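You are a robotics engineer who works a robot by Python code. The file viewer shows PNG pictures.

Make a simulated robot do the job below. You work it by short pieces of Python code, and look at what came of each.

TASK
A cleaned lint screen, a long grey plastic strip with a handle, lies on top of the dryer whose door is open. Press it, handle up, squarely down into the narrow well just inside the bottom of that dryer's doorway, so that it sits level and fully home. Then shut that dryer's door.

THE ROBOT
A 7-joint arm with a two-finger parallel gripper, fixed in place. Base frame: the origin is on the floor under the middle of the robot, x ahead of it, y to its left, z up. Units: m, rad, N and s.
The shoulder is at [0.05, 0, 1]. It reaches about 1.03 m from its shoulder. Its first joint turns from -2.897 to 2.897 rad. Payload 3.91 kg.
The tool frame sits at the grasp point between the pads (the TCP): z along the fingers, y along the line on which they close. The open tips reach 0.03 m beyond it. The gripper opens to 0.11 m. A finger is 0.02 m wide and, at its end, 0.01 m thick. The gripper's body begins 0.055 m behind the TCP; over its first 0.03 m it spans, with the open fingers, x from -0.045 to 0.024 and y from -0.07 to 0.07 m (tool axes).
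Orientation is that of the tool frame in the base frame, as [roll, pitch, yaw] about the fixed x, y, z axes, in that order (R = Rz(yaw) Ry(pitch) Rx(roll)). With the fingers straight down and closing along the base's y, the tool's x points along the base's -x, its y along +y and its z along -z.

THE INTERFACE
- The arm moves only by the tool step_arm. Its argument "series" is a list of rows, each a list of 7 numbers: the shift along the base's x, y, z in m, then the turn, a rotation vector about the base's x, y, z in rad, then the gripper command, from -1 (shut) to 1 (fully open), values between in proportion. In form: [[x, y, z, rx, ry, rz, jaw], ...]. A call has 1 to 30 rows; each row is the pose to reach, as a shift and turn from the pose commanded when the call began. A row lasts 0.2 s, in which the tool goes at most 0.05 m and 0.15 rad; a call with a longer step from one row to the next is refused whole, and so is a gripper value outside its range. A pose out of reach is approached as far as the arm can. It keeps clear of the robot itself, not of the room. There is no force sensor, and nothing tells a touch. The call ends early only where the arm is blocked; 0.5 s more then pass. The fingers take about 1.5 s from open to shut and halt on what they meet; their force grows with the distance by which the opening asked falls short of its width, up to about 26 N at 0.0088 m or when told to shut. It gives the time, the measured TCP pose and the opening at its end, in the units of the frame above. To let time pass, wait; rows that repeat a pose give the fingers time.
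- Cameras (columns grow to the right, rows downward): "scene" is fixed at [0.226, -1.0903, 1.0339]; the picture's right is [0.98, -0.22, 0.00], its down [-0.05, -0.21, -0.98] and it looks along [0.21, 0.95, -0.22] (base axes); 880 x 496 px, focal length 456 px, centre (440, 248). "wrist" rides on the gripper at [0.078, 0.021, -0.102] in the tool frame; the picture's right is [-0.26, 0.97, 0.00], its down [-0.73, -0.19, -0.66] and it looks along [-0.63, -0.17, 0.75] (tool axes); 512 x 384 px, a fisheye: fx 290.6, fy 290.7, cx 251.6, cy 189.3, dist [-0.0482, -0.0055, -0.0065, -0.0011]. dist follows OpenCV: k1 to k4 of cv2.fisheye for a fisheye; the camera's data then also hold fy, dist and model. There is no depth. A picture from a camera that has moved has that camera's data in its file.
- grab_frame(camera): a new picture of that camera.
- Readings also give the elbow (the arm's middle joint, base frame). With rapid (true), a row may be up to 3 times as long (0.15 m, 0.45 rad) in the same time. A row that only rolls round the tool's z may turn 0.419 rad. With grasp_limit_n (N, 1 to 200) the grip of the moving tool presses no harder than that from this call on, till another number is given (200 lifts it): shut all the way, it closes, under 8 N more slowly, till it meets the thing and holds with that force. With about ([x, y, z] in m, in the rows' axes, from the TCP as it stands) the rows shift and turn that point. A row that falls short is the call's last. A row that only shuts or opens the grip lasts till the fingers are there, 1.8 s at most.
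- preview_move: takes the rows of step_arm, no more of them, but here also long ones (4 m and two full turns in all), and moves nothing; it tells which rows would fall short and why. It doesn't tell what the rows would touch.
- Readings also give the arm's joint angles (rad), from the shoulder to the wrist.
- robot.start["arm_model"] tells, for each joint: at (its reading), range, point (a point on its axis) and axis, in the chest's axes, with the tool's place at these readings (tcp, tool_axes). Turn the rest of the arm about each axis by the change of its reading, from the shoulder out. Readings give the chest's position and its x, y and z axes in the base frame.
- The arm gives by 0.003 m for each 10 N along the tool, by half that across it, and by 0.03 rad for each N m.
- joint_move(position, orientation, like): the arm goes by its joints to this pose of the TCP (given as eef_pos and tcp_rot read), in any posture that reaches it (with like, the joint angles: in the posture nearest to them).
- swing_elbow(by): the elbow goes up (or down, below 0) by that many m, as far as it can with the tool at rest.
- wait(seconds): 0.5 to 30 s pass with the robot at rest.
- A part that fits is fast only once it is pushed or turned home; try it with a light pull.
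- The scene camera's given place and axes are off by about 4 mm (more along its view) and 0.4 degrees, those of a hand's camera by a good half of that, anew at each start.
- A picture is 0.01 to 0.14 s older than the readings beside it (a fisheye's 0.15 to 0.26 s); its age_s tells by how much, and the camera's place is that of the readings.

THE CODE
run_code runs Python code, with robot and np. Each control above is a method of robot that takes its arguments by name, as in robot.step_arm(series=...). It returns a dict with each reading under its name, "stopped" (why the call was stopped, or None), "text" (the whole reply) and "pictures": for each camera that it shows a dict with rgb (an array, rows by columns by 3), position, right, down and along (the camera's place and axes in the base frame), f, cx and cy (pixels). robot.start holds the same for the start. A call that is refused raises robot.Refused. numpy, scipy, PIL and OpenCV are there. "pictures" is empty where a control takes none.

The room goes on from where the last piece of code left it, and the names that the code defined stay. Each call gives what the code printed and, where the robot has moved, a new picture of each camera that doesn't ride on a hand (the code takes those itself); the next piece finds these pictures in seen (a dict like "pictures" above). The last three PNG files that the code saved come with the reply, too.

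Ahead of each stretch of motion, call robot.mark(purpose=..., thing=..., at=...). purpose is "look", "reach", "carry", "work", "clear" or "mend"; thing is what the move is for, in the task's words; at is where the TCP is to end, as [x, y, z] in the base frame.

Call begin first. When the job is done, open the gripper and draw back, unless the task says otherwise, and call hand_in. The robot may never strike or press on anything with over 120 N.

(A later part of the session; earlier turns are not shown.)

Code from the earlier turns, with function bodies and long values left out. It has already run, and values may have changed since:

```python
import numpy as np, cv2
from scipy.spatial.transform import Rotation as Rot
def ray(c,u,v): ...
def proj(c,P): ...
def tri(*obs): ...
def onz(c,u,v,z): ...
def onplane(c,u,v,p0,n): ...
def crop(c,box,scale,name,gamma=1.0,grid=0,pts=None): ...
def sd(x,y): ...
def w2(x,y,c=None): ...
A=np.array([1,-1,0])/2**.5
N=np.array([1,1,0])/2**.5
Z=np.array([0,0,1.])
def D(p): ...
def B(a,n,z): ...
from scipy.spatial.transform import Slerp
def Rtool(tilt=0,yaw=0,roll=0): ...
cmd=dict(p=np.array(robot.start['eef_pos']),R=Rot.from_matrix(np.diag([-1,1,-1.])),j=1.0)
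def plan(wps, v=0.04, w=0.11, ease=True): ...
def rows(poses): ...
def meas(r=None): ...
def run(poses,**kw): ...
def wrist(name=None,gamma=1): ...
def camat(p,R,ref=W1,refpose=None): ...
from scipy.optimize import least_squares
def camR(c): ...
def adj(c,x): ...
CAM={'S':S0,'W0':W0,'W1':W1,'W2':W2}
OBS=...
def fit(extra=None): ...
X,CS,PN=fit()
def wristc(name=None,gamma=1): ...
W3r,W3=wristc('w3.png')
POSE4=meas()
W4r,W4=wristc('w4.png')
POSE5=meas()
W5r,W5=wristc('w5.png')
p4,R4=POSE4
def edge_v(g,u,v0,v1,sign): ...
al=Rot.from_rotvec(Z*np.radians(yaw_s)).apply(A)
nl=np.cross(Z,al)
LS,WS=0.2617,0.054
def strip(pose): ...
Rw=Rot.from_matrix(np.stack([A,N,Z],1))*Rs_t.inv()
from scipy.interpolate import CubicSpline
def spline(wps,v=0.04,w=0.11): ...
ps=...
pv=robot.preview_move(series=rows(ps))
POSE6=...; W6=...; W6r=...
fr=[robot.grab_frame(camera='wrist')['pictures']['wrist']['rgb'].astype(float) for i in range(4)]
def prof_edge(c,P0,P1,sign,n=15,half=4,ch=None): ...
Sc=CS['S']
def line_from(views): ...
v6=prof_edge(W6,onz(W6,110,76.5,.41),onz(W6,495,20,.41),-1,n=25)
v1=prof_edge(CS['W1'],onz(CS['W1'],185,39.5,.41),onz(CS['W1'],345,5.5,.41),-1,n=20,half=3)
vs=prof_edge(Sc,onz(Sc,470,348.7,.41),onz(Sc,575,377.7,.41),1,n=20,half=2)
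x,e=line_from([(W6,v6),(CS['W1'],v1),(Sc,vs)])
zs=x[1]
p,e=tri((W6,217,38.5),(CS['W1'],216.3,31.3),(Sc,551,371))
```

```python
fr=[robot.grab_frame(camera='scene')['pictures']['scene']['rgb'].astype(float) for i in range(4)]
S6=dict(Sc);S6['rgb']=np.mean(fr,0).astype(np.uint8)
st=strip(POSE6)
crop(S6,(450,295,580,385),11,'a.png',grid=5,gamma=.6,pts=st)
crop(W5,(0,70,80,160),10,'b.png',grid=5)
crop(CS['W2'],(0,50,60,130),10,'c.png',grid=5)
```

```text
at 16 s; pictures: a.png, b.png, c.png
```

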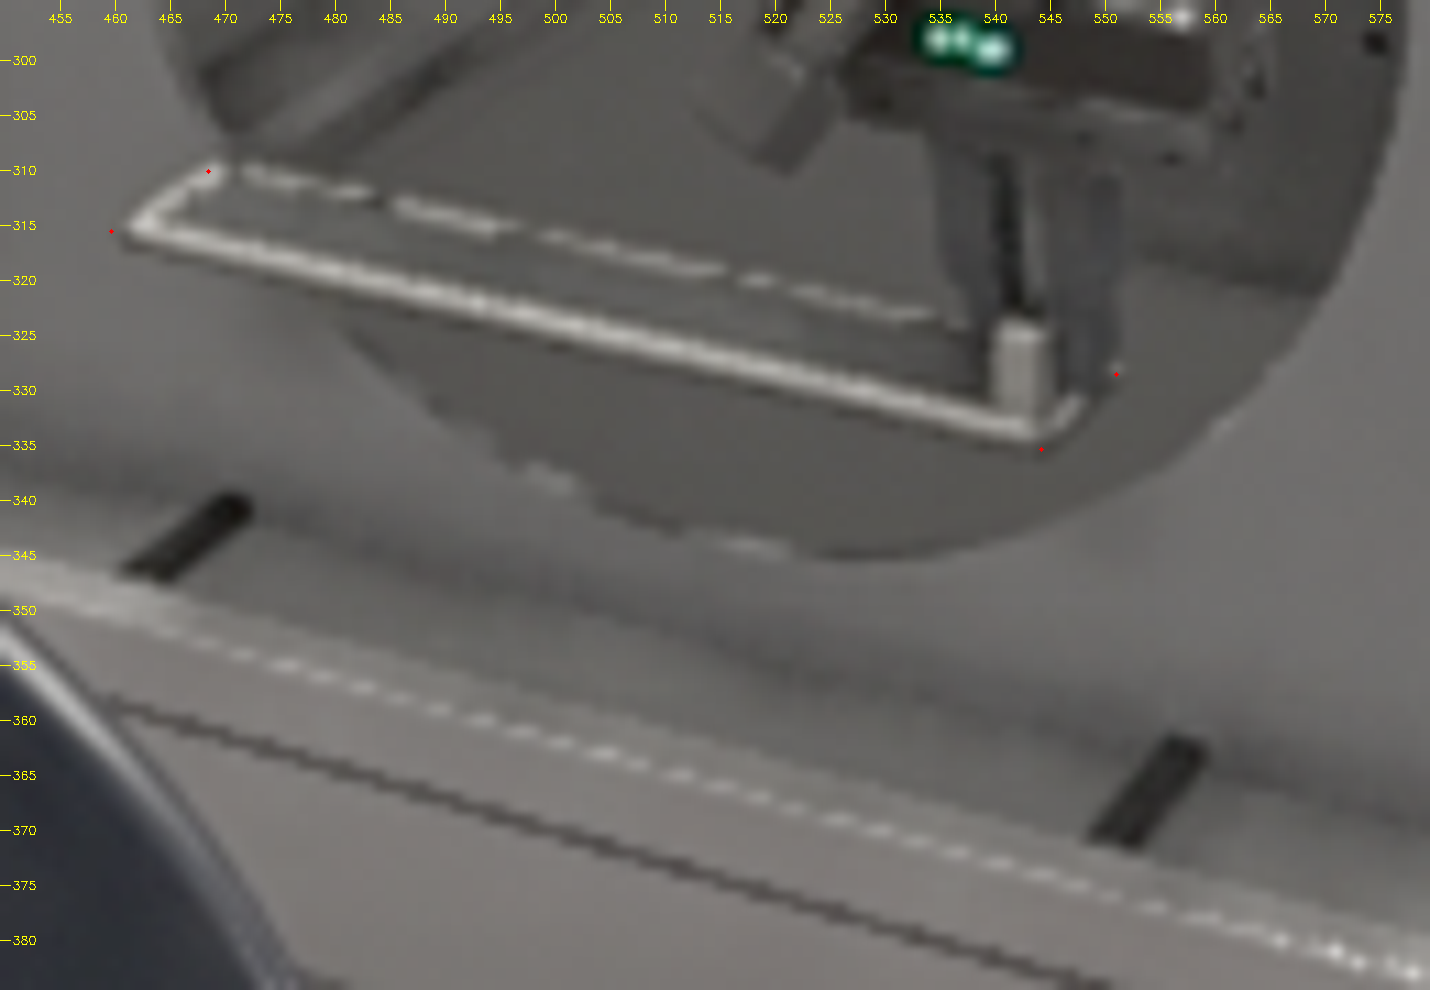

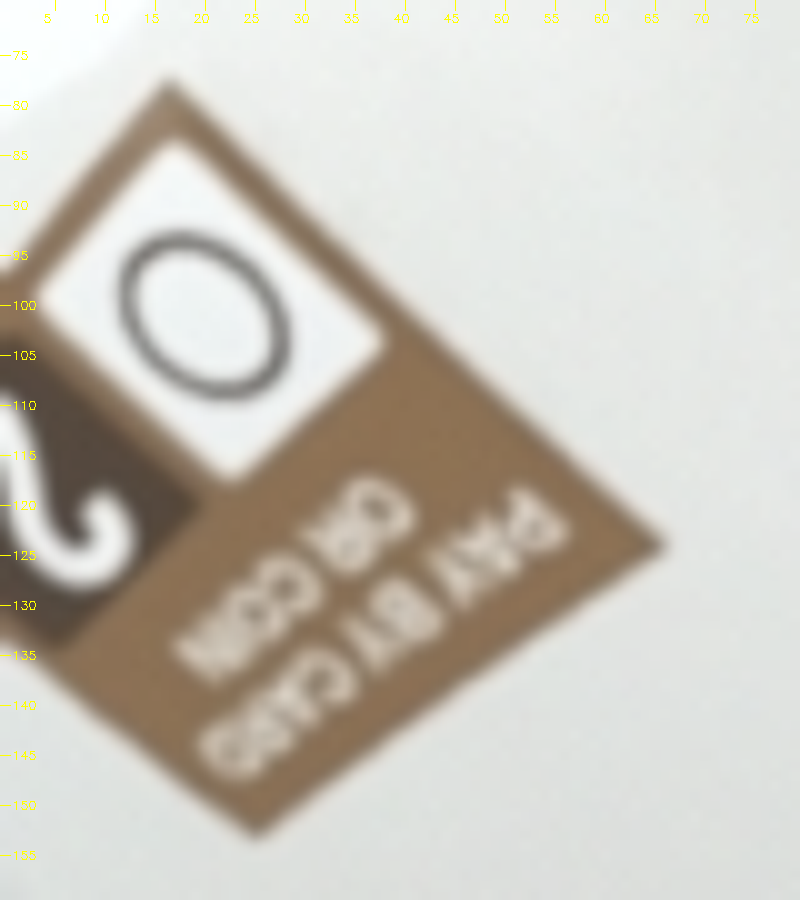

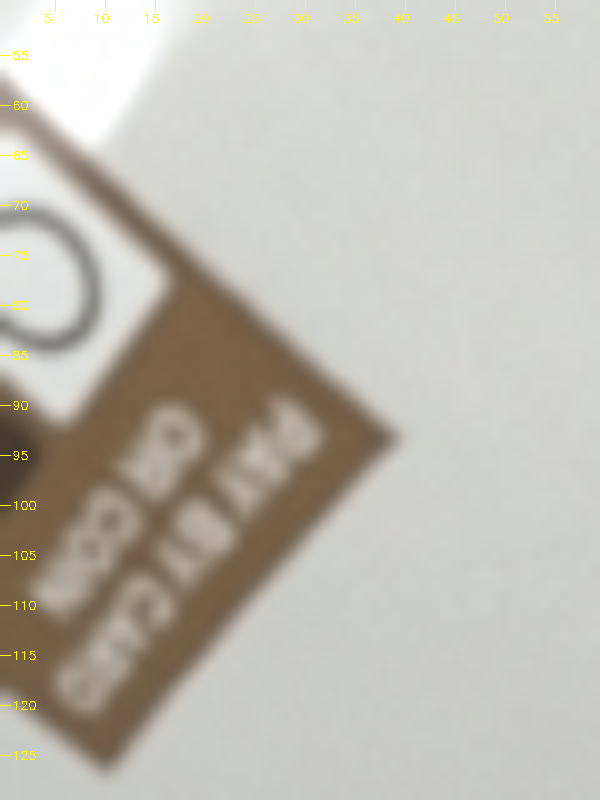

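```python
def rimline(c):
    g=c['rgb'].astype(float).mean(2)
    return np.array([edge_v(g,u,v-5,v+5,-1) for u,v in[(300,87),(340,79),(380,73),(420,70),(460,69),(500,70)]]).round(2)
print(rimline(W4),rimline(W5),rimline(W6),sep='\n')
CAM.update(W3=W3r,W4=W4r,W5=W5r,W6=W6r)
OBS['corner']+=[('W3',219.3,71.7,.7),('W4',212.3,90.3,.7)]
OBS['sticker']=[('W1',188.5,188.7,.7),('W2',39.8,93.3,.5),('W5',66.7,124,.5)]
OBS['sticker2']=[('W2',10.2,127,.5),('W5',25.2,153.8,.5)]
OBS['sillR']=[('W6',99,81.5,.7),('W1',174.5,44,.7)]
OBS['Rf']=[('W1',216.5,31.3,1.),('W0',354,73,1.5),('S',550.7,371.2,1.),('W6',217,37.5,1)]
OBS['Lf']=[('W1',313.3,9.5,1.),('W0',400.3,14,1.5),('S',462,346.8,1.),('W6',477,17,1)]
def ex(cs,Pn):
    r=[(Pn['sticker2'][2]-Pn['corner'][2])/.0005,(Pn['sillR'][2]-Pn['Rf'][2])/.002]
    Pt=POSE4[1].inv().apply(Pn['corner']-POSE4[0])
    r+=list((proj(cs['S'],POSE6[0]+POSE6[1].apply(Pt))[0]-[544.3,335.5])/.7)
    r+=list((proj(cs['S'],POSE5[0]+POSE5[1].apply(Pt))[0]-[529,158.3])/np.array([2,.7]))
    return np.array(r)
X2,CS2,PN2=fit(ex)
```

```text
[86.55 79.63 74.36 70.64 68.82 69.81]
[86.41 79.53 74.04 70.36 68.51 69.55]
[86.34 79.43 73.83 70.07 68.29 69.15]
cost 10.677913112325752 wrist [ 0.0027  0.0013  0.0002 -0.0062  0.0044 -0.0006] scene [-0.0011  0.0007  0.0038 -0.01   -0.0008 -0.0011] tip [-0.0004  0.0009 -0.0001]
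corner [0.4194 0.7335 0.9221] [('W0', [-0.4, 0.1]), ('W1', [-0.1, 0.1]), ('W2', [-0.1, -0.0]), ('S', [0.5, -0.0]), ('W3', [-0.2, -0.1]), ('W4', [0.4, -0.0])]
cornerL [0.1626 0.7801 0.9222] [('W2', [-0.1, 0.1]), ('S', [-0.3, 0.0])]
sticker [0.6077 0.6168 0.9216] [('W1', [0.8, 0.4]), ('W2', [0.2, -0.1]), ('W5', [-0.6, 0.1])]
Lb [0.285  0.5958 0.4065] [('W1', [0.2, -0.1]), ('W0', [0.0, -0.1]), ('S', [0.4, 0.0])]
Rb [0.5681 0.5967 0.4065] [('W1', [0.1, -0.1]), ('W0', [-0.1, 0.2]), ('S', [-0.0, -0.0])]
Lf [0.2846 0.5332 0.4079] [('W1', [0.0, 0.5]), ('W0', [0.0, -0.9]), ('S', [-0.4, 0.0]), ('W6', [-0.3, -0.1])]
Rf [0.5672 0.5339 0.4077] [('W1', [-0.3, -0.1]), ('W0', [-0.3, -0.2]), ('S', [-0.8, -0.4]), ('W6', [-0.1, 0.2])]
TL [0.163  0.5077 0.8254] [('S', [0.2, 0.1]), ('W1', [1.1, -0.4])]
TR [0.6939 0.5094 0.8254] [('S', [0.1, -0.1]), ('W1', [0.4, -0.6])]
grooveTR [0.7109 0.506  0.8439] [('W1', [-0.8, -0.3]), ('W0', [1.1, 0.6]), ('S', [-0.4, 0.3])]
grooveTL [0.1382 0.5072 0.844 ] [('W1', [0.4, -0.1]), ('S', [0.2, 0.4])]
sticker2 [0.6941 0.6168 0.9222] [('W2', [0.6, -0.0]), ('W5', [-0.4, -0.0])]
sillR [0.6956 0.5317 0.4077] [('W6', [-0.0, -0.0]), ('W1', [0.1, 0.1])]
[[-0.3, 0.1], [0.9, -0.1], [0.1, 1.1], [-0.3, -0.8], [-0.4, -0.3], [0.3, 0.6], [0.0, -0.3], [-0.5, -0.3], [0.0, -0.1], [0.3, 0.4]]
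at 16 s; pictures: none, as the robot has not moved
```

```python
X=X2;Sc=CS2['S'];W6=CS2['W6'];W4=CS2['W4']
zr=.4078
for nm,pts in dict(Router=[(211,39.5),(229.5,85)],Rinner=[(222.5,37),(238.5,81)],Lin_t=[(475,17),(468.5,54)],Lout=[(481,18),(474,54)]).items():
    print('  ',nm,[D(onz(W6,u,v,zr))[:2] for u,v in pts])
c0=onz(W4,212.4,90.3,.9221)
LS=.260
SC=np.array([c0,c0-al*LS-Z*.0018,c0-al*LS+nl*WS-Z*.0018,c0+nl*WS]);SCt=R4.inv().apply(SC-p4)
Rw2=Rot.from_rotvec(N*.007)*Rw
off=Rw2.apply(SCt.mean(0));print(D(off),D(Rw2.apply(SCt)[0]),D(Rw2.apply(SCt)[1]))
WC=B(.4252,.5635,zr)
Ph=WC-off+Z*.015;print(D(Ph))
r=run(spline([(Ph+Z*.04-N*.009,Rw2,-1),(Ph,Rw2,-1)],v=0.022))
POSE7=meas()
def avg(cam,n=4):
    cs=[robot.grab_frame(camera=cam)['pictures'][cam] for i in range(n)]
    c=dict(cs[-1]);c['rgb']=np.mean([x['rgb'].astype(float) for x in cs[1:]],0).astype(np.uint8)
    return adj(c,X[:6] if cam=='wrist' else X[6:12])
W7=avg('wrist');S7=avg('scene')
crop(W7,(0,0,512,256),3,'a.png',grid=10,gamma=.65)
crop(S7,(450,315,580,395),11,'b.png',grid=5,gamma=.6,pts=strip(POSE7))
```

```text
Router [array([0.5727, 0.5339]), array([0.5734, 0.5926])]
   Rinner [array([0.5623, 0.5348]), array([0.5634, 0.5904])]
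   Lin_t [array([0.2876, 0.5338]), array([0.2862, 0.5915])]
   Lout [array([0.2762, 0.5334]), array([0.2758, 0.591 ])]
[-0.1196  0.0115 -0.04  ] [ 0.0104 -0.0155 -0.04  ] [-0.2496 -0.0155 -0.04  ]
[0.5448 0.552  0.4628]
t 18.0 stopped None D [0.5443 0.5524 0.4612] err [-0.0005  0.0004 -0.0016] rot err [-0.001  -0.007  -0.0034] w 0.0112 q [0.202, 1.578, 0.265, 0.993, 0.075, 0.375, -1.08] elbow [0.3804 0.2753 0.958 ]
at 18 s; pictures: scene, a.png, b.png
```

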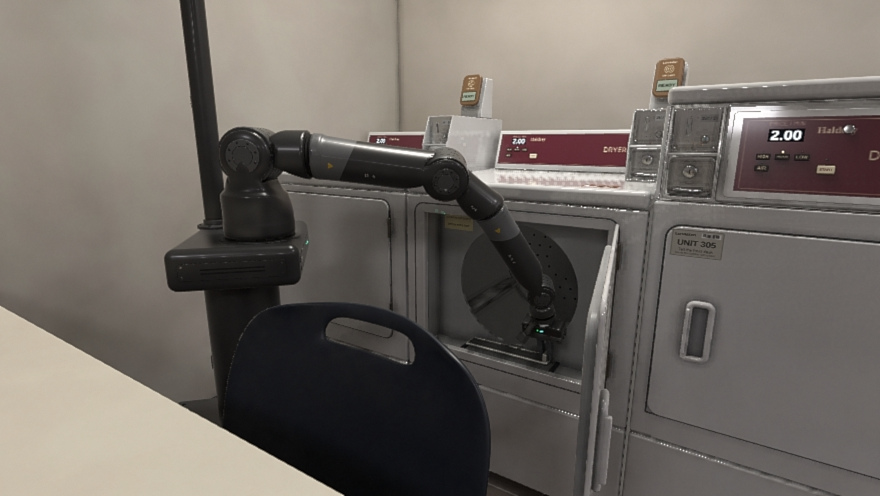

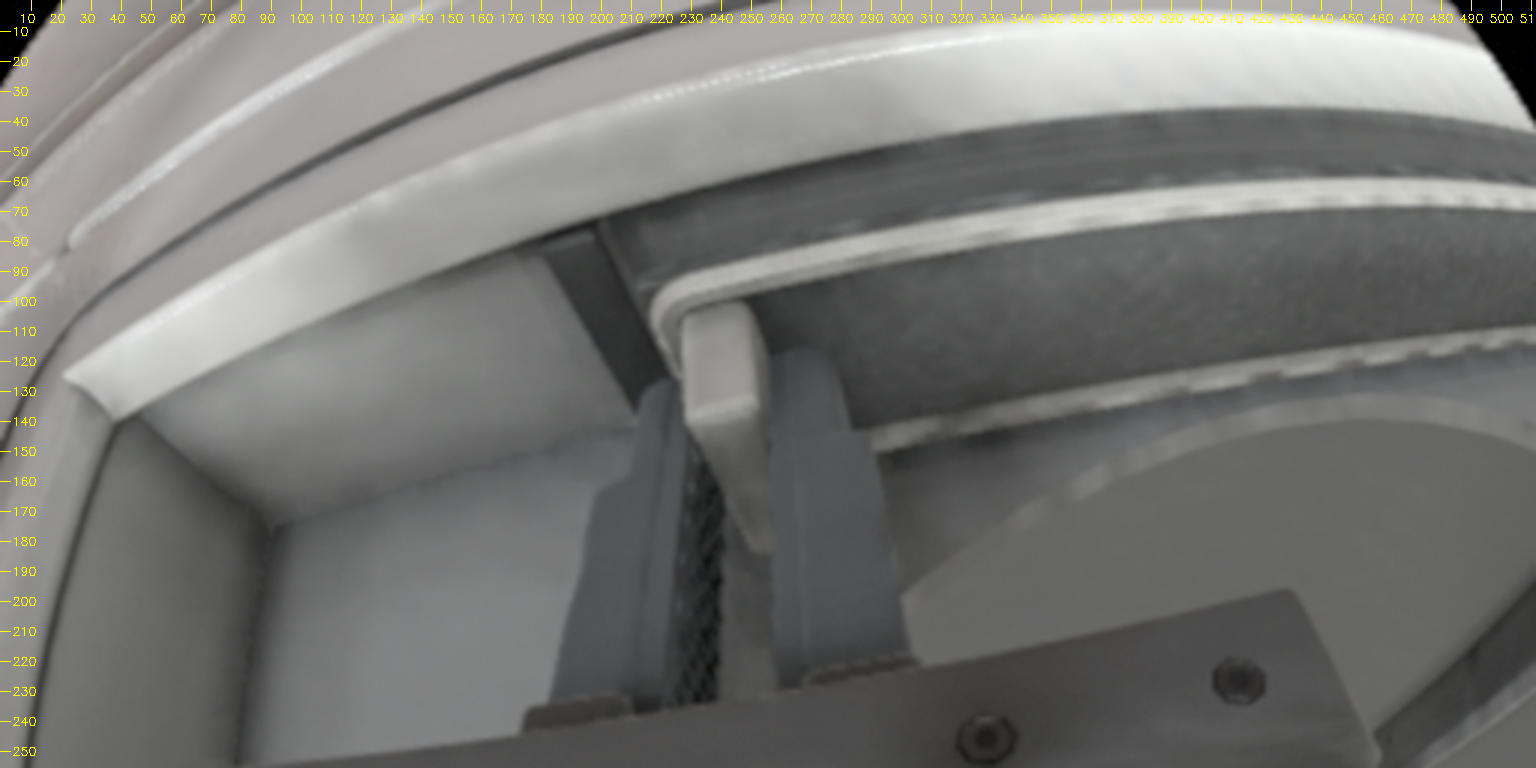

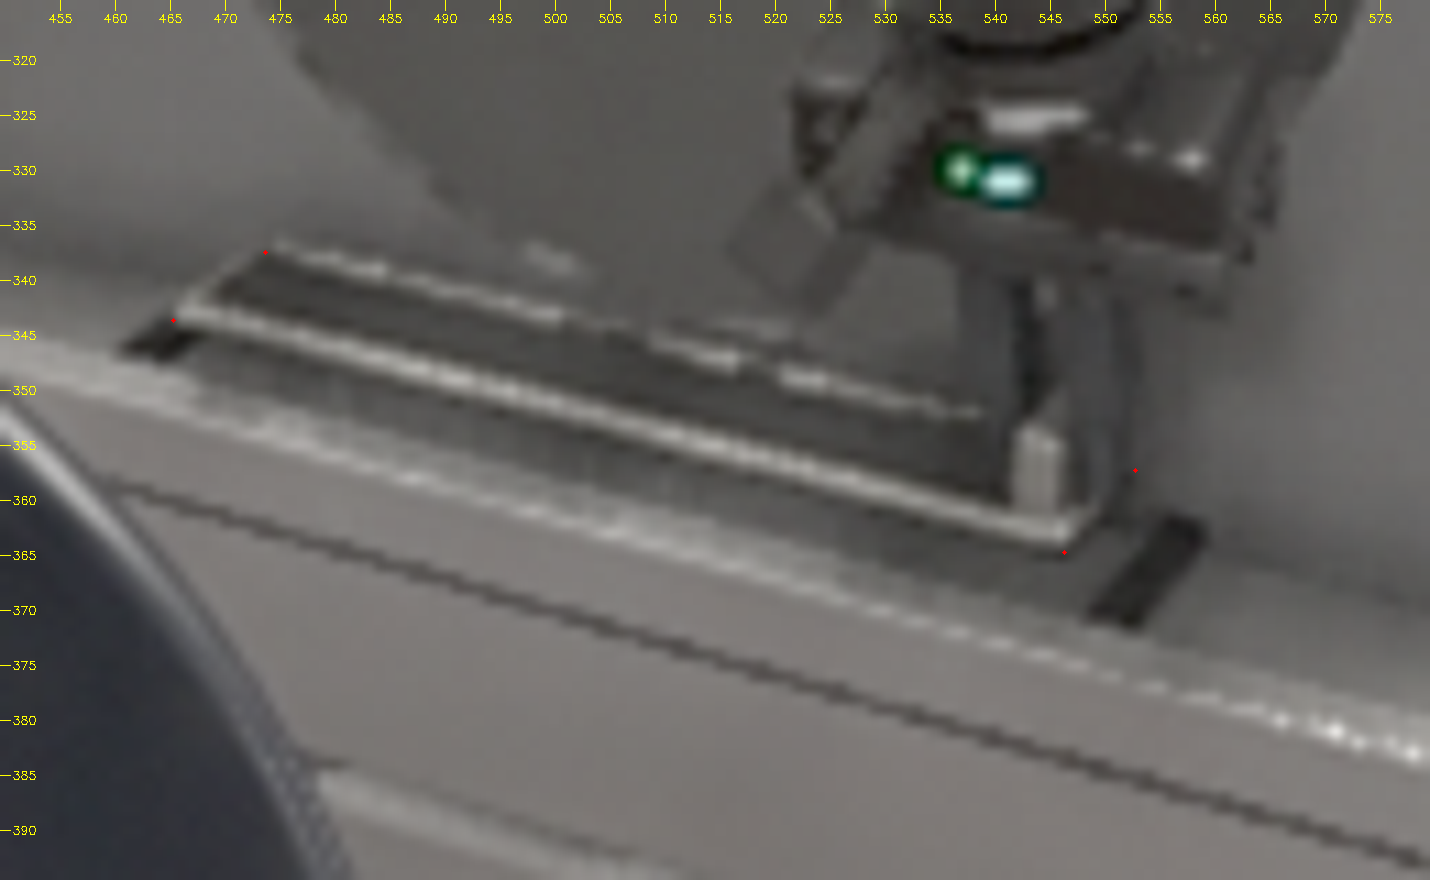

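```python
crop(W7,(160,60,250,160),11,'a.png',grid=5,gamma=.55)
print(rimline(W7))
print('strip',[D(p) for p in strip(POSE7)])
v7=prof_edge(W7,onz(W7,60,130,zr),onz(W7,500,42,zr),-1,n=25,half=5)
v6=prof_edge(W6,onz(W6,110,76.5,.41),onz(W6,495,20,.41),-1,n=25)
print('W7 sill',np.array([D(onz(W7,u,v,zr)) for u,v in v7[::3]]))
print(line_from([(W6,v6),(W7,v7)]),line_from([(W6,v6),(W7,v7),(Sc,vs)]))
p,e=tri((W6,99,81.5),(W7,38,140.5));print('sill corner',D(p),e)
p,e=tri((W6,211,39.5),(W7,180,84.5));print('rib outer front',D(p),e)
p,e=tri((W6,222.5,37),(W7,196.5,79));print('rib inner front',D(p),e)
p,e=tri((W6,133,114),(W7,91,175));print('floor back corner',D(p),e)
for z in (.397,.40,.403):
    print(z,[D(onz(W7,u,v,z)) for u,v in[(130,163),(170,151.5),(200,143.5)]],[D(onz(W6,u,v,z)) for u,v in [(150,108.5),(175,101),(198,94)]])
crop(W7,(20,110,220,200),7,'b.png',grid=5,gamma=.55)
```

```text
[86.34 79.37 73.81 69.94 68.07 68.84]
strip [array([0.555 , 0.5368, 0.4213]), array([0.295 , 0.5377, 0.4195]), array([0.2951, 0.5917, 0.4195]), array([0.5551, 0.5908, 0.4213])]
W7 sill [[0.6687 0.5309 0.4078]
 [0.6298 0.5308 0.4078]
 [0.591  0.5312 0.4078]
 [0.5521 0.5313 0.4078]
 [0.5131 0.5313 0.4078]
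 [0.4741 0.531  0.4078]
 [0.4351 0.5309 0.4078]
 [0.396  0.5309 0.4078]
 [0.3569 0.5311 0.4078]]
(array([0.5318, 0.4065, 0.001 ]), np.float64(0.12750441543857238)) (array([0.5321, 0.4062, 0.0011]), np.float64(0.11409237491166539))
sill corner [0.6939 0.5303 0.41  ] [0.0003, 0.0003]
rib outer front [0.5709 0.5299 0.4155] [0.0003, 0.0003]
rib inner front [0.5612 0.5303 0.4154] [0.0003, 0.0003]
floor back corner [0.6889 0.5928 0.4054] [0.0001, 0.0001]
0.397 [array([0.6533, 0.6025, 0.397 ]), array([0.6143, 0.6022, 0.397 ]), array([0.5887, 0.602 , 0.397 ])] [array([0.6714, 0.6005, 0.397 ]), array([0.6395, 0.6017, 0.397 ]), array([0.6117, 0.6018, 0.397 ])]
0.4 [array([0.6504, 0.599 , 0.4   ]), array([0.6122, 0.5987, 0.4   ]), array([0.5872, 0.5985, 0.4   ])] [array([0.6696, 0.5981, 0.4   ]), array([0.638 , 0.5993, 0.4   ]), array([0.6106, 0.5993, 0.4   ])]
0.403 [array([0.6475, 0.5955, 0.403 ]), array([0.6102, 0.5952, 0.403 ]), array([0.5857, 0.5951, 0.403 ])] [array([0.6677, 0.5957, 0.403 ]), array([0.6365, 0.5968, 0.403 ]), array([0.6095, 0.5969, 0.403 ])]
at 18 s; pictures: a.png, b.png
```

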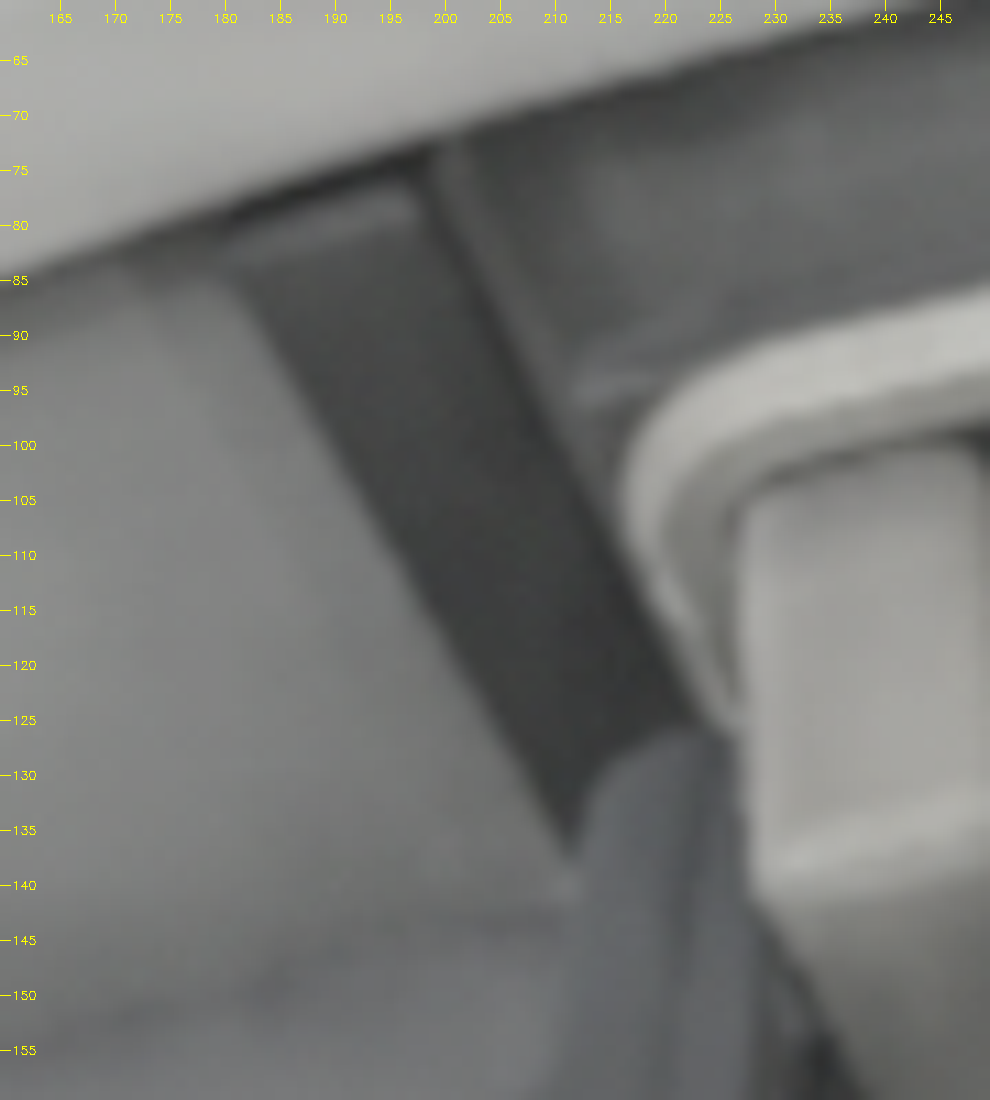

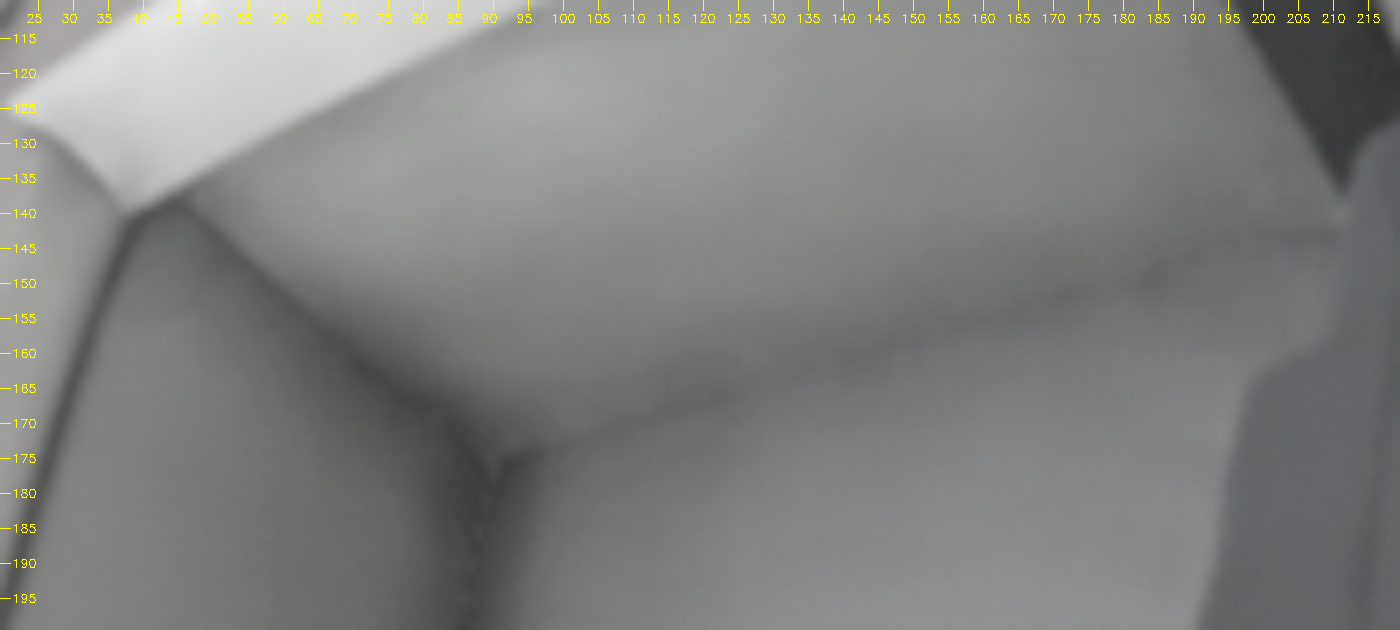

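```python
Pd=Ph.copy();Pd[2]=0.436;Pd+=A*.0004
robot.mark(purpose='work',thing='lint screen into the well',at=[float(x) for x in Pd])
r=run(plan([(Pd,Rw2,-1)],v=0.006))
POSE8=meas()
W8=avg('wrist');S8=avg('scene')
print(rimline(W8));print('strip',[D(p) for p in strip(POSE8)])
crop(W8,(0,0,512,256),3,'a.png',grid=10,gamma=.65)
crop(S8,(450,315,580,395),11,'b.png',grid=5,gamma=.6,pts=strip(POSE8))
```

```text
t 19.3 stopped None D [0.5461 0.552  0.4433] err [0.0009 0.     0.0073] rot err [ 0.002  -0.0023 -0.0047] w 0.0112 q [0.199, 1.634, 0.271, 0.923, 0.072, 0.394, -1.089] elbow [0.377  0.2764 0.9344]
[86.39 79.48 73.9  70.19 68.39 69.24]
strip [array([0.5565, 0.5366, 0.4033]), array([0.2965, 0.5378, 0.4027]), array([0.2968, 0.5918, 0.4028]), array([0.5568, 0.5906, 0.4034])]
at 19 s; pictures: scene, a.png, b.png
```

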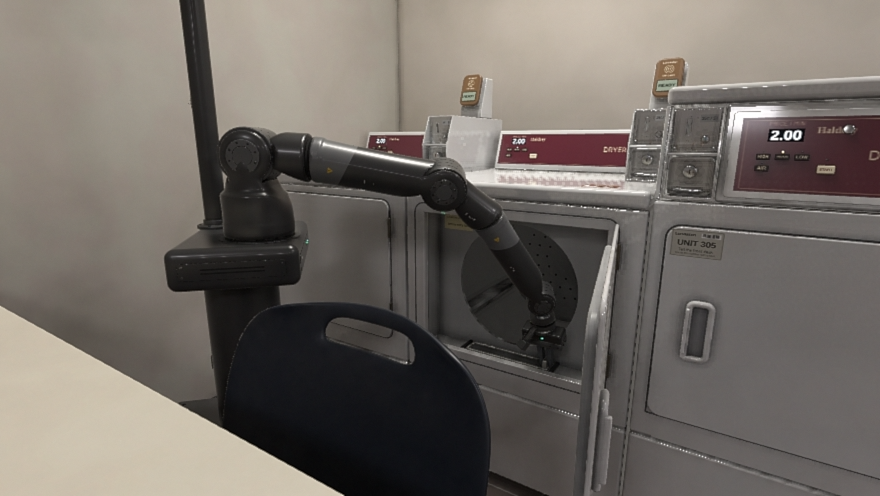

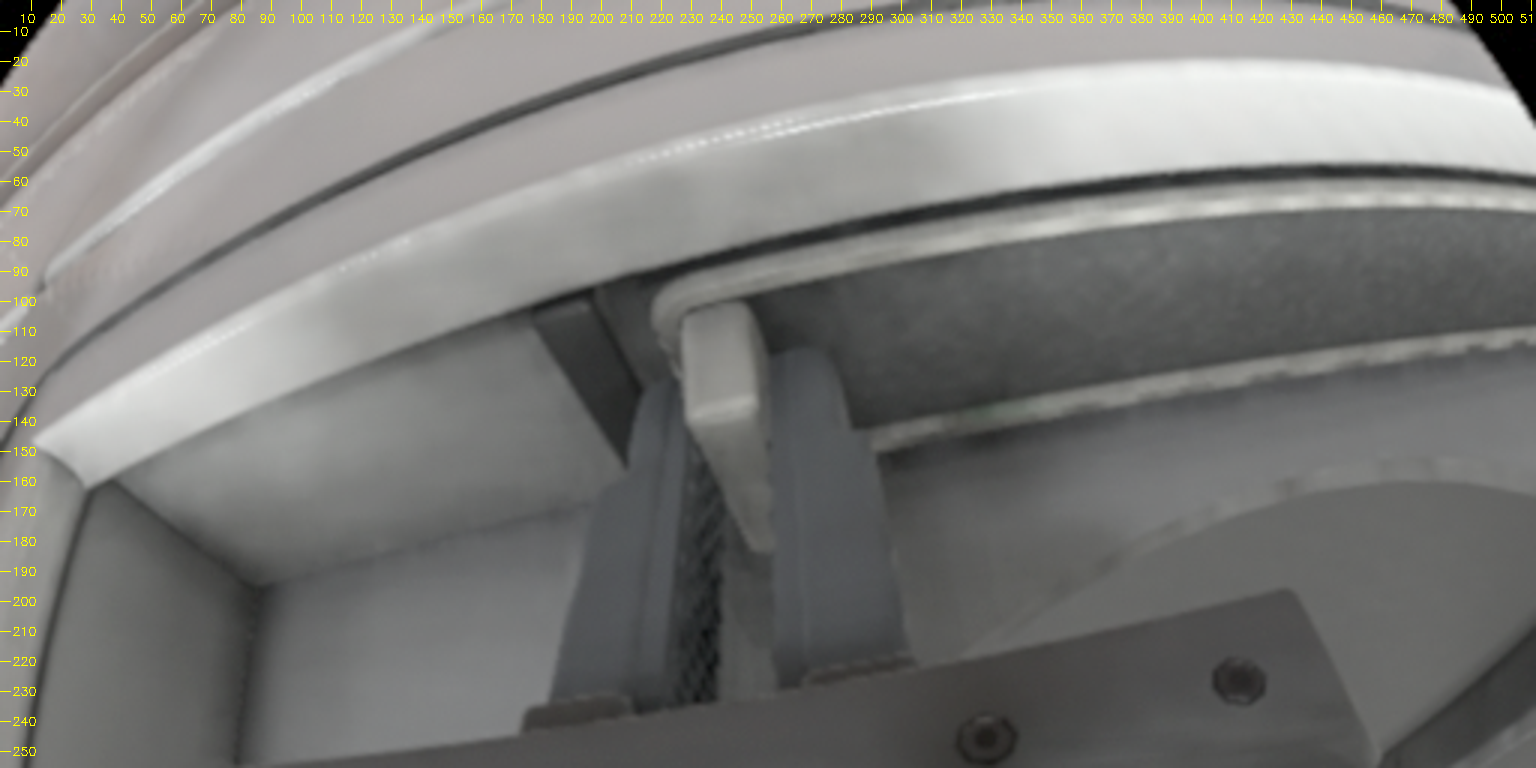

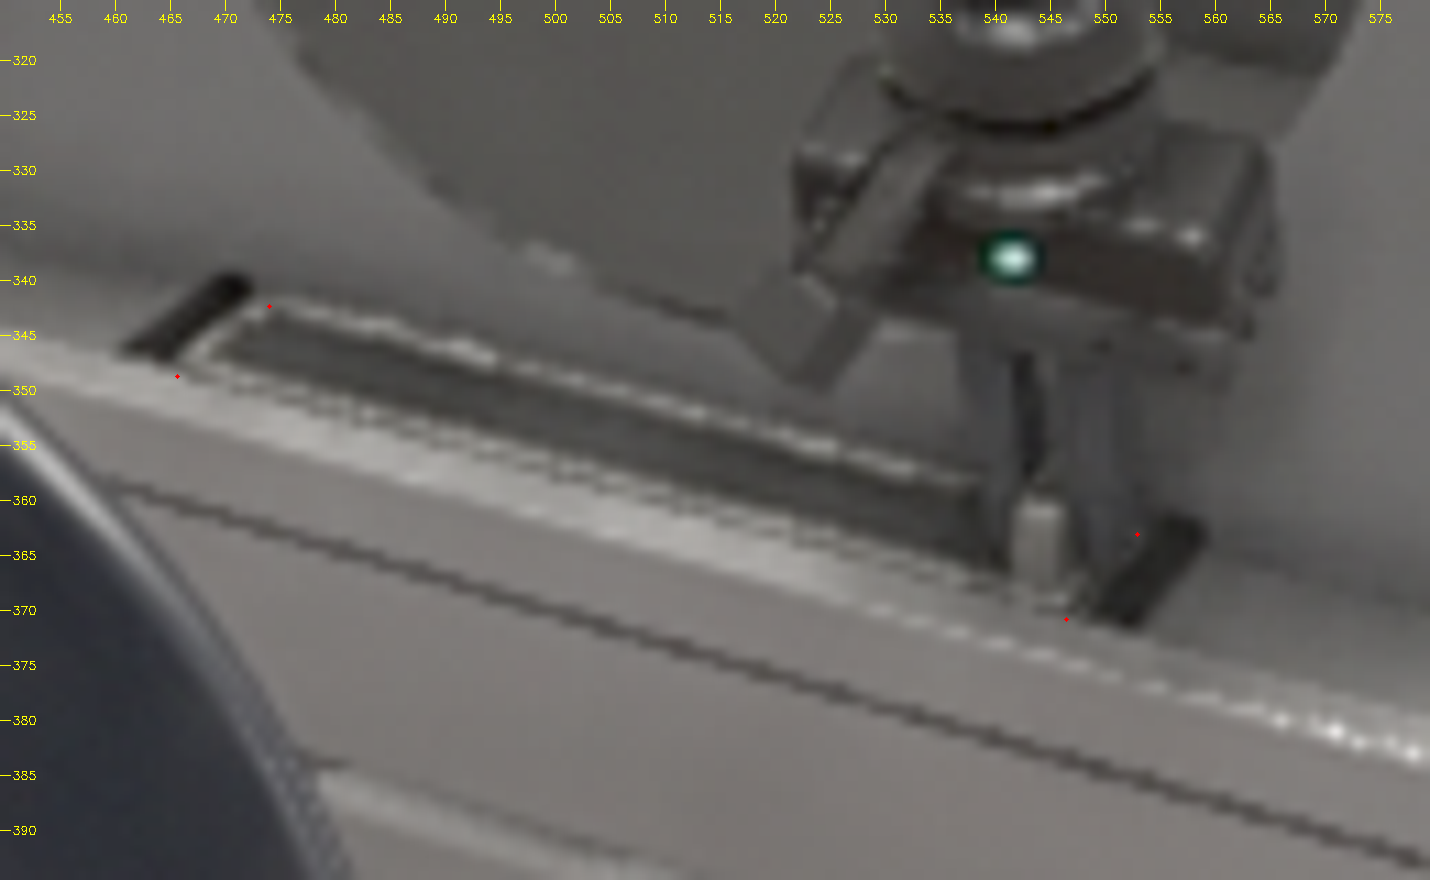

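```python
def prof_min(c,P0,P1,n=12,half=5):
    from scipy.ndimage import map_coordinates
    g=cv2.GaussianBlur(c['rgb'].astype(np.float32).mean(2),(0,0),.7);out=[]
    for t in np.linspace(0,1,n):
        P=P0+(P1-P0)*t;q=proj(c,P)[0];q2=proj(c,P+(P1-P0)*1e-3)[0];d=(q2-q)/np.linalg.norm(q2-q);nr=np.array([-d[1],d[0]])
        s=np.arange(-half,half+.01,.25)
        pr=np.mean([map_coordinates(g,[q[1]+s*nr[1]+k*d[1],q[0]+s*nr[0]+k*d[0]],order=1,mode='nearest') for k in range(-4,5)],0)
        out.append(q+nr*s[np.argmin(pr)])
    return np.array(out)
P0,P1=B(.60,.596,.402),B(.66,.596,.402)
vb=[(c,prof_min(c,P0,P1)) for c in(W6,W7,W8)]
for c,pts in vb: print(np.array([D(onz(c,u,v,.403))[1] for u,v in pts]))
def line0(views):
    def res(x):
        r=[]
        for c,pts in views:
            for u,v in pts:
                o,d=ray(c,u,v);P0=B(.427,x[0],x[1]);m=np.cross(d,A+N*.001);m/=np.linalg.norm(m);r.append((P0-o)@m/np.linalg.norm(P0-o)*c['f'])
        return np.array(r)
    s=least_squares(res,[.59,.40],loss='soft_l1',f_scale=.5,x_scale=.01);return s.x,np.abs(s.fun).mean()
print('floor back edge',line0(vb))
v8=prof_edge(W8,onz(W8,45,154,zr),onz(W8,500,57,zr),-1,n=25,half=4)
print('sill',line0([(W6,v6),(W7,v7),(W8,v8)]))
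crop(W8,(160,80,240,165),11,'a.png',grid=5,gamma=.55)
crop(W8,(10,130,210,215),7,'b.png',grid=5,gamma=.55)
```

```text
[0.5969 0.5969 0.5966 0.5966 0.5966 0.5966 0.5966 0.597  0.5974 0.5974
 0.597  0.5967]
[0.5968 0.5966 0.5963 0.5966 0.596  0.5957 0.5963 0.5964 0.5961 0.5964
 0.5967 0.5964]
[0.5949 0.5943 0.5943 0.5946 0.5937 0.5934 0.594  0.5943 0.5946 0.595
 0.5953 0.5946]
floor back edge (array([0.6002, 0.399 ]), np.float64(0.40848306995597106))
sill (array([0.5342, 0.4027]), np.float64(0.3192469354700169))
at 19 s; pictures: a.png, b.png
```

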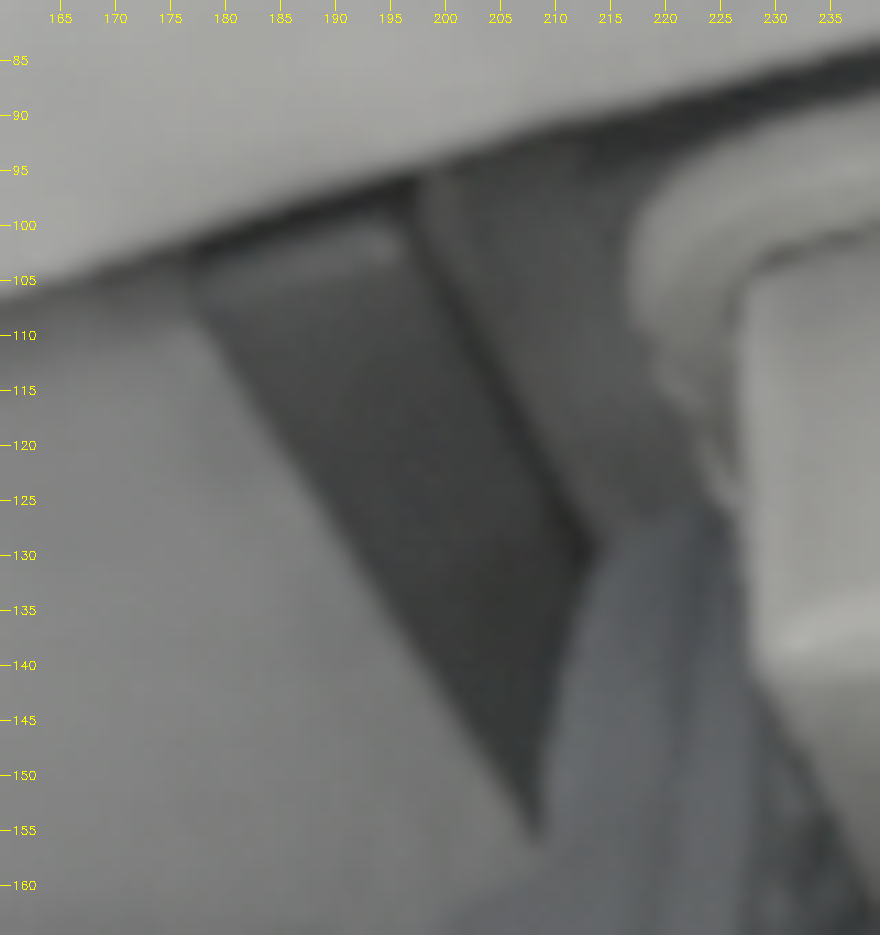

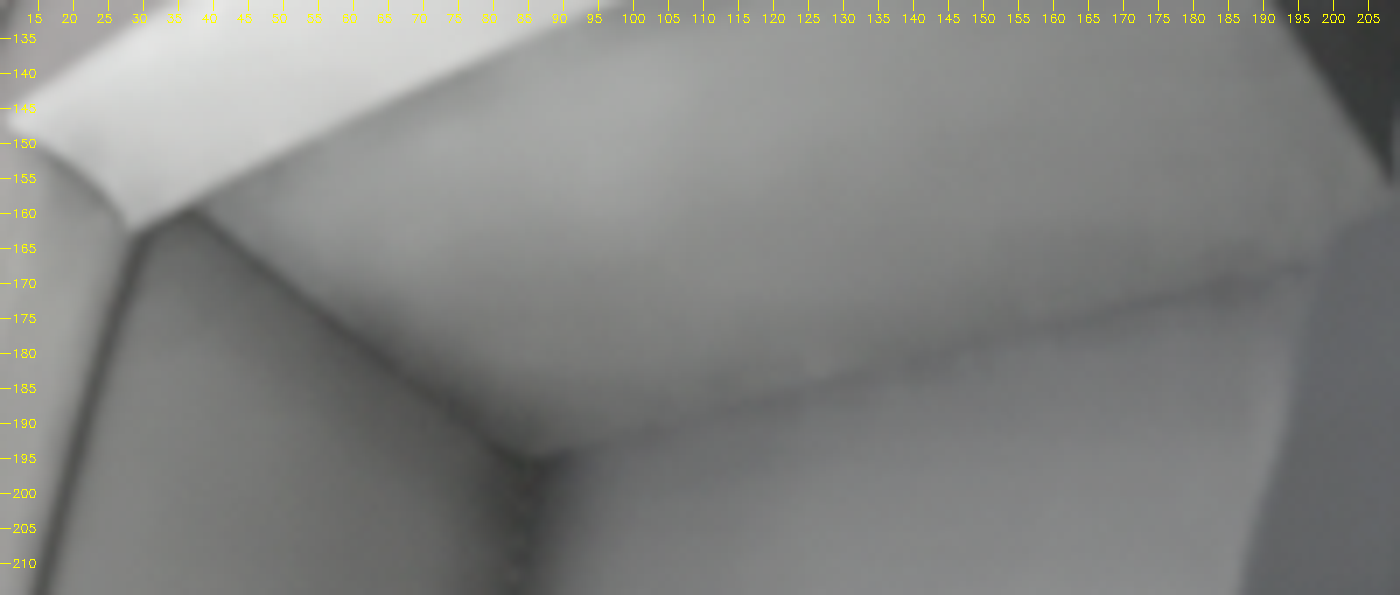

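```python
def sillv(c):
    g=c['rgb'].astype(float).mean(2);out=[]
    for u in (100,150,260,340,420,490):
        q=proj(c,np.array([B(a,.532,.4065) for a in np.linspace(.25,.72,200)]));v=int(round(np.interp(u,q[::-1,0],q[::-1,1])))
        out.append(edge_v(g,u,v-5,v+4,-1))
    return np.array(out).round(2)
print('pressed',sillv(W8),rimline(W8))
Pu=Pd.copy();Pu[2]=0.4475
r=run(plan([(Pu,Rw2,-1)],v=0.005))
POSE9=meas()
W9=avg('wrist');S9=avg('scene')
print('pulled',sillv(W9),rimline(W9));print('strip',[D(p) for p in strip(POSE9)])
crop(W9,(0,0,512,256),3,'a.png',grid=10,gamma=.65)
crop(S9,(450,315,580,395),11,'b.png',grid=5,gamma=.6)
```

```text
pressed [128.57 109.42  77.76  62.5   54.55  55.55] [86.39 79.48 73.9  70.19 68.39 69.24]
t 20.4 stopped None D [0.5449 0.5503 0.4481] err [-0.0003 -0.0017  0.0006] rot err [-0.001  -0.0089 -0.0041] w 0.0112 q [0.201, 1.614, 0.267, 0.949, 0.07, 0.382, -1.086] elbow [0.3767 0.2773 0.9417]
pulled [126.48 107.73  75.94  61.52  53.53  54.86] [86.4  79.51 74.01 70.19 68.4  69.29]
strip [array([0.5556, 0.5347, 0.4082]), array([0.2956, 0.5358, 0.4059]), array([0.2958, 0.5898, 0.4059]), array([0.5558, 0.5887, 0.4082])]
at 20 s; pictures: scene, a.png, b.png
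```

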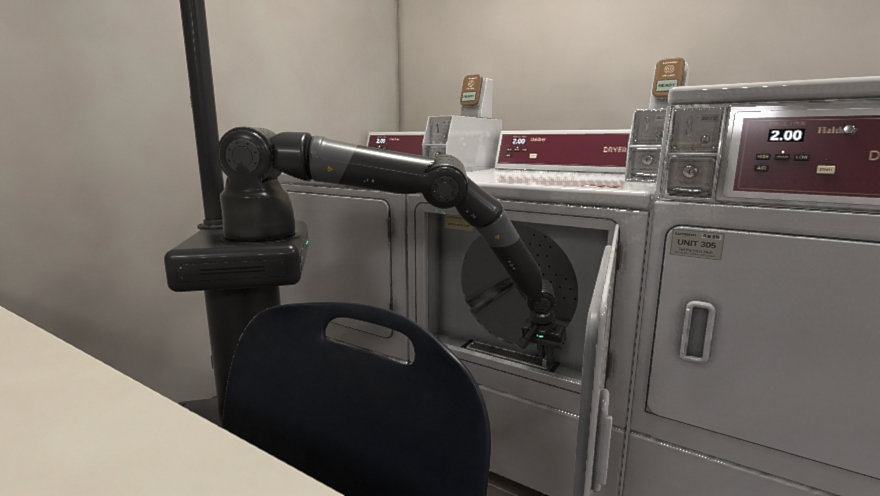

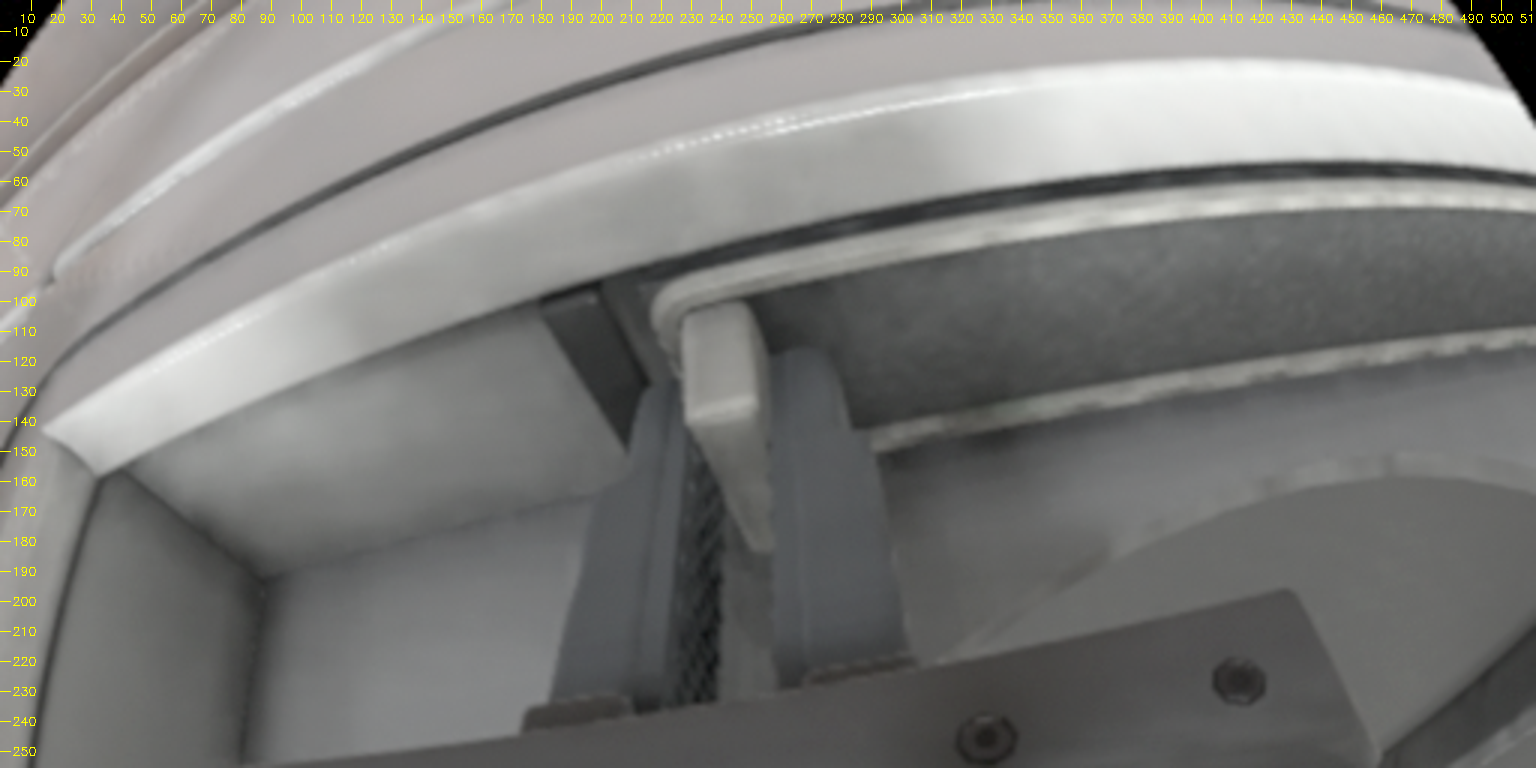

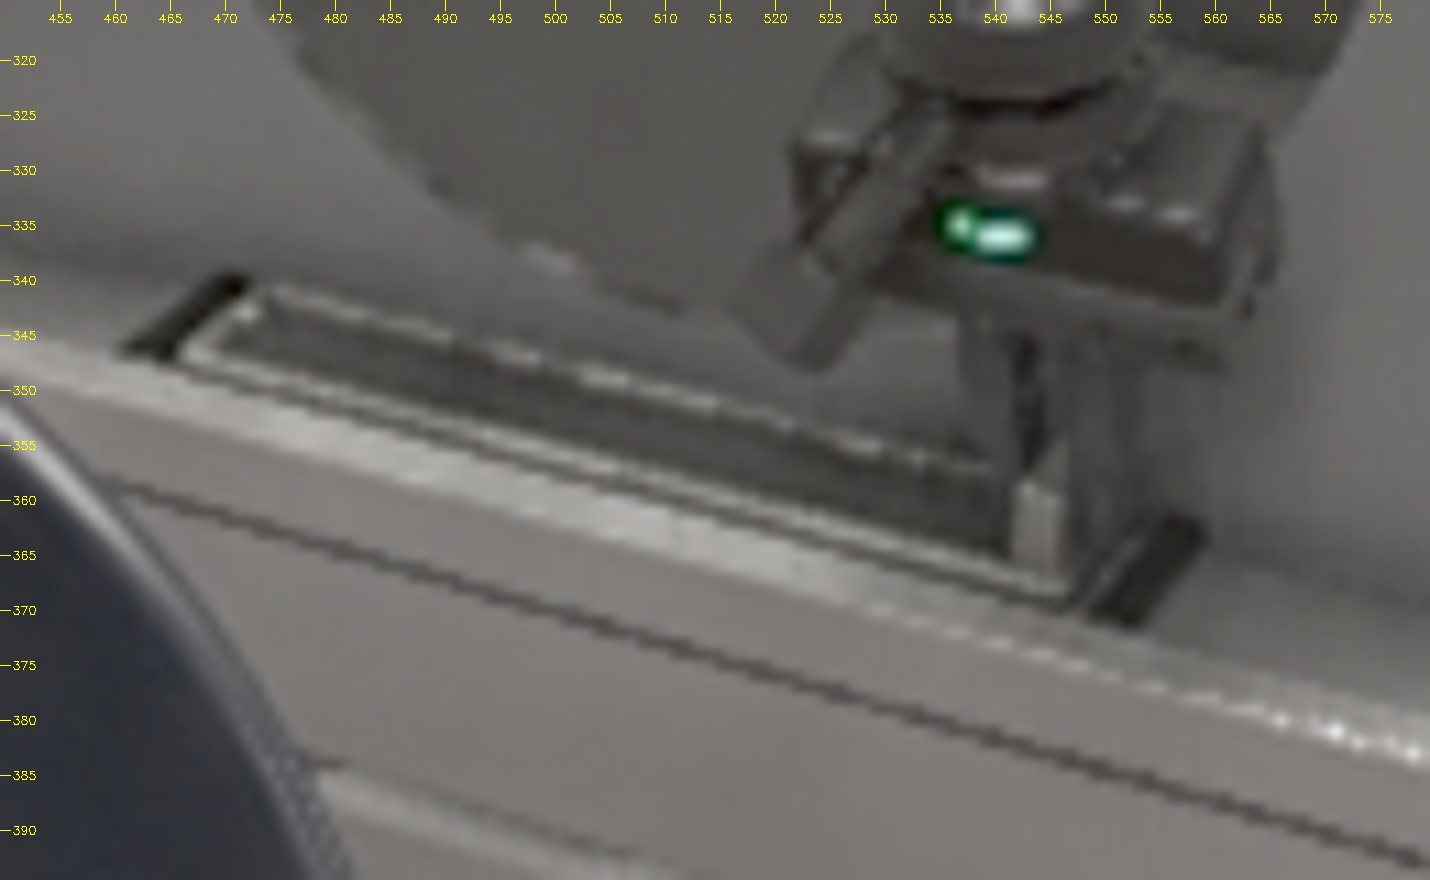

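```python
from scipy.ndimage import map_coordinates
def hp(c):
    g=np.log(c['rgb'].astype(np.float32).mean(2)+10)
    return cv2.GaussianBlur(g,(0,0),1.0)-cv2.GaussianBlur(g,(0,0),3)
def model_pts():
    P=[]
    for a in np.arange(.30,.695,.002):
        for dn in np.arange(-.003,.0021,.0007): P.append(B(a,.532+dn,.4065))
    for a in np.arange(.40,.70,.002):
        for dz in np.arange(-.006,.0061,.001): P.append(B(a,.507,gz+dz))
    for z in np.arange(.41,.47,.001):
        for dn in np.arange(-.003,.0031,.001): P.append(B(.6945,.531+dn,z));P.append(B(.711+dn,.507,z))
    for n in np.arange(.536,.565,.0007):
        for da in np.arange(-.002,.0021,.0007): P.append(B(.5725+da,n,.410))
    for t in np.arange(-.5,.55,.005):
        for dr in np.arange(-.003,.0031,.001): P.append(B(dc[0]+(dc[2]+dr)*np.sin(t),.597,dc[1]-(dc[2]+dr)*np.cos(t)))
    return np.array(P)
gz=onplane(W9,190,27,N*.507,N)[2];print('groove z',gz)
pts=np.array([D(onplane(W9,u,v,N*.597,N)) for u,v in[(330,208),(370,184),(410,167),(450,160),(490,160),(508,163)]])
s=least_squares(lambda x:np.hypot(pts[:,0]-x[0],pts[:,2]-x[1])-x[2],[.427,.62,.18]);dc=s.x;print('drum',dc)
MP=model_pts()
def track(ref,refpose,c):
    q=proj(ref,MP);ok=(q[:,0]>12)&(q[:,0]<490)&(q[:,1]>6)&(q[:,1]<205)&(np.hypot(q[:,0]-251.6,q[:,1]-189.3)<283)&~((q[:,0]>195)&(q[:,0]<310)&(q[:,1]>112))
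    P=MP[ok];I0=map_coordinates(hp(ref),q[ok].T[::-1],order=1);I=hp(c);p0,R0=refpose
    def res(x):
        cc=camat(p0+x[0]*A+x[1]*N+x[2]*Z,Rot.from_rotvec(x[3]*A+x[4]*N+x[5]*Z)*R0,ref,refpose)
        return map_coordinates(I,proj(cc,P).T[::-1],order=1,mode='nearest')-I0
    best=None
    for dz in(0,-.002,-.004,-.006):
        s=least_squares(res,[0,0,dz,0,0,0],x_scale=[.001]*3+[.005]*3,diff_step=None,loss='soft_l1',f_scale=.03)
        if best is None or s.cost<best.cost: best=s
    x=best.x;pose=(p0+x[0]*A+x[1]*N+x[2]*Z,Rot.from_rotvec(x[3]*A+x[4]*N+x[5]*Z)*R0)
    return x,pose,best.cost
x,pose,cst=track(W9,POSE9,W8);print(x,cst,[D(p) for p in strip(pose)])
print('reported',D(POSE8[0]-POSE9[0]),D((POSE8[1]*POSE9[1].inv()).as_rotvec()))
v9=prof_edge(W9,onz(W9,45,151,zr),onz(W9,500,56,zr),-1,n=25,half=4)
print('sill',line0([(W6,v6),(W7,v7),(W9,v9)]))
print('floor back edge',line0([vb[0],vb[1],(W9,prof_min(W9,P0,P1))]))
```

```text
groove z 0.38282359061092475
drum [0.4352 0.6219 0.1849]
[-0.0005  0.0013 -0.0031  0.0048  0.0052  0.0003] 0.6191864555954933 [array([0.5549, 0.5362, 0.405 ]), array([0.2949, 0.5372, 0.4041]), array([0.2951, 0.5912, 0.4043]), array([0.5551, 0.5902, 0.4052])]
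reported [ 0.0012  0.0018 -0.0048] [ 0.003   0.0066 -0.0006]
sill (array([0.5289, 0.4115]), np.float64(0.3921281195681101))
floor back edge (array([0.5948, 0.405 ]), np.float64(0.4836782987859164))
at 20 s; pictures: none, as the robot has not moved
```

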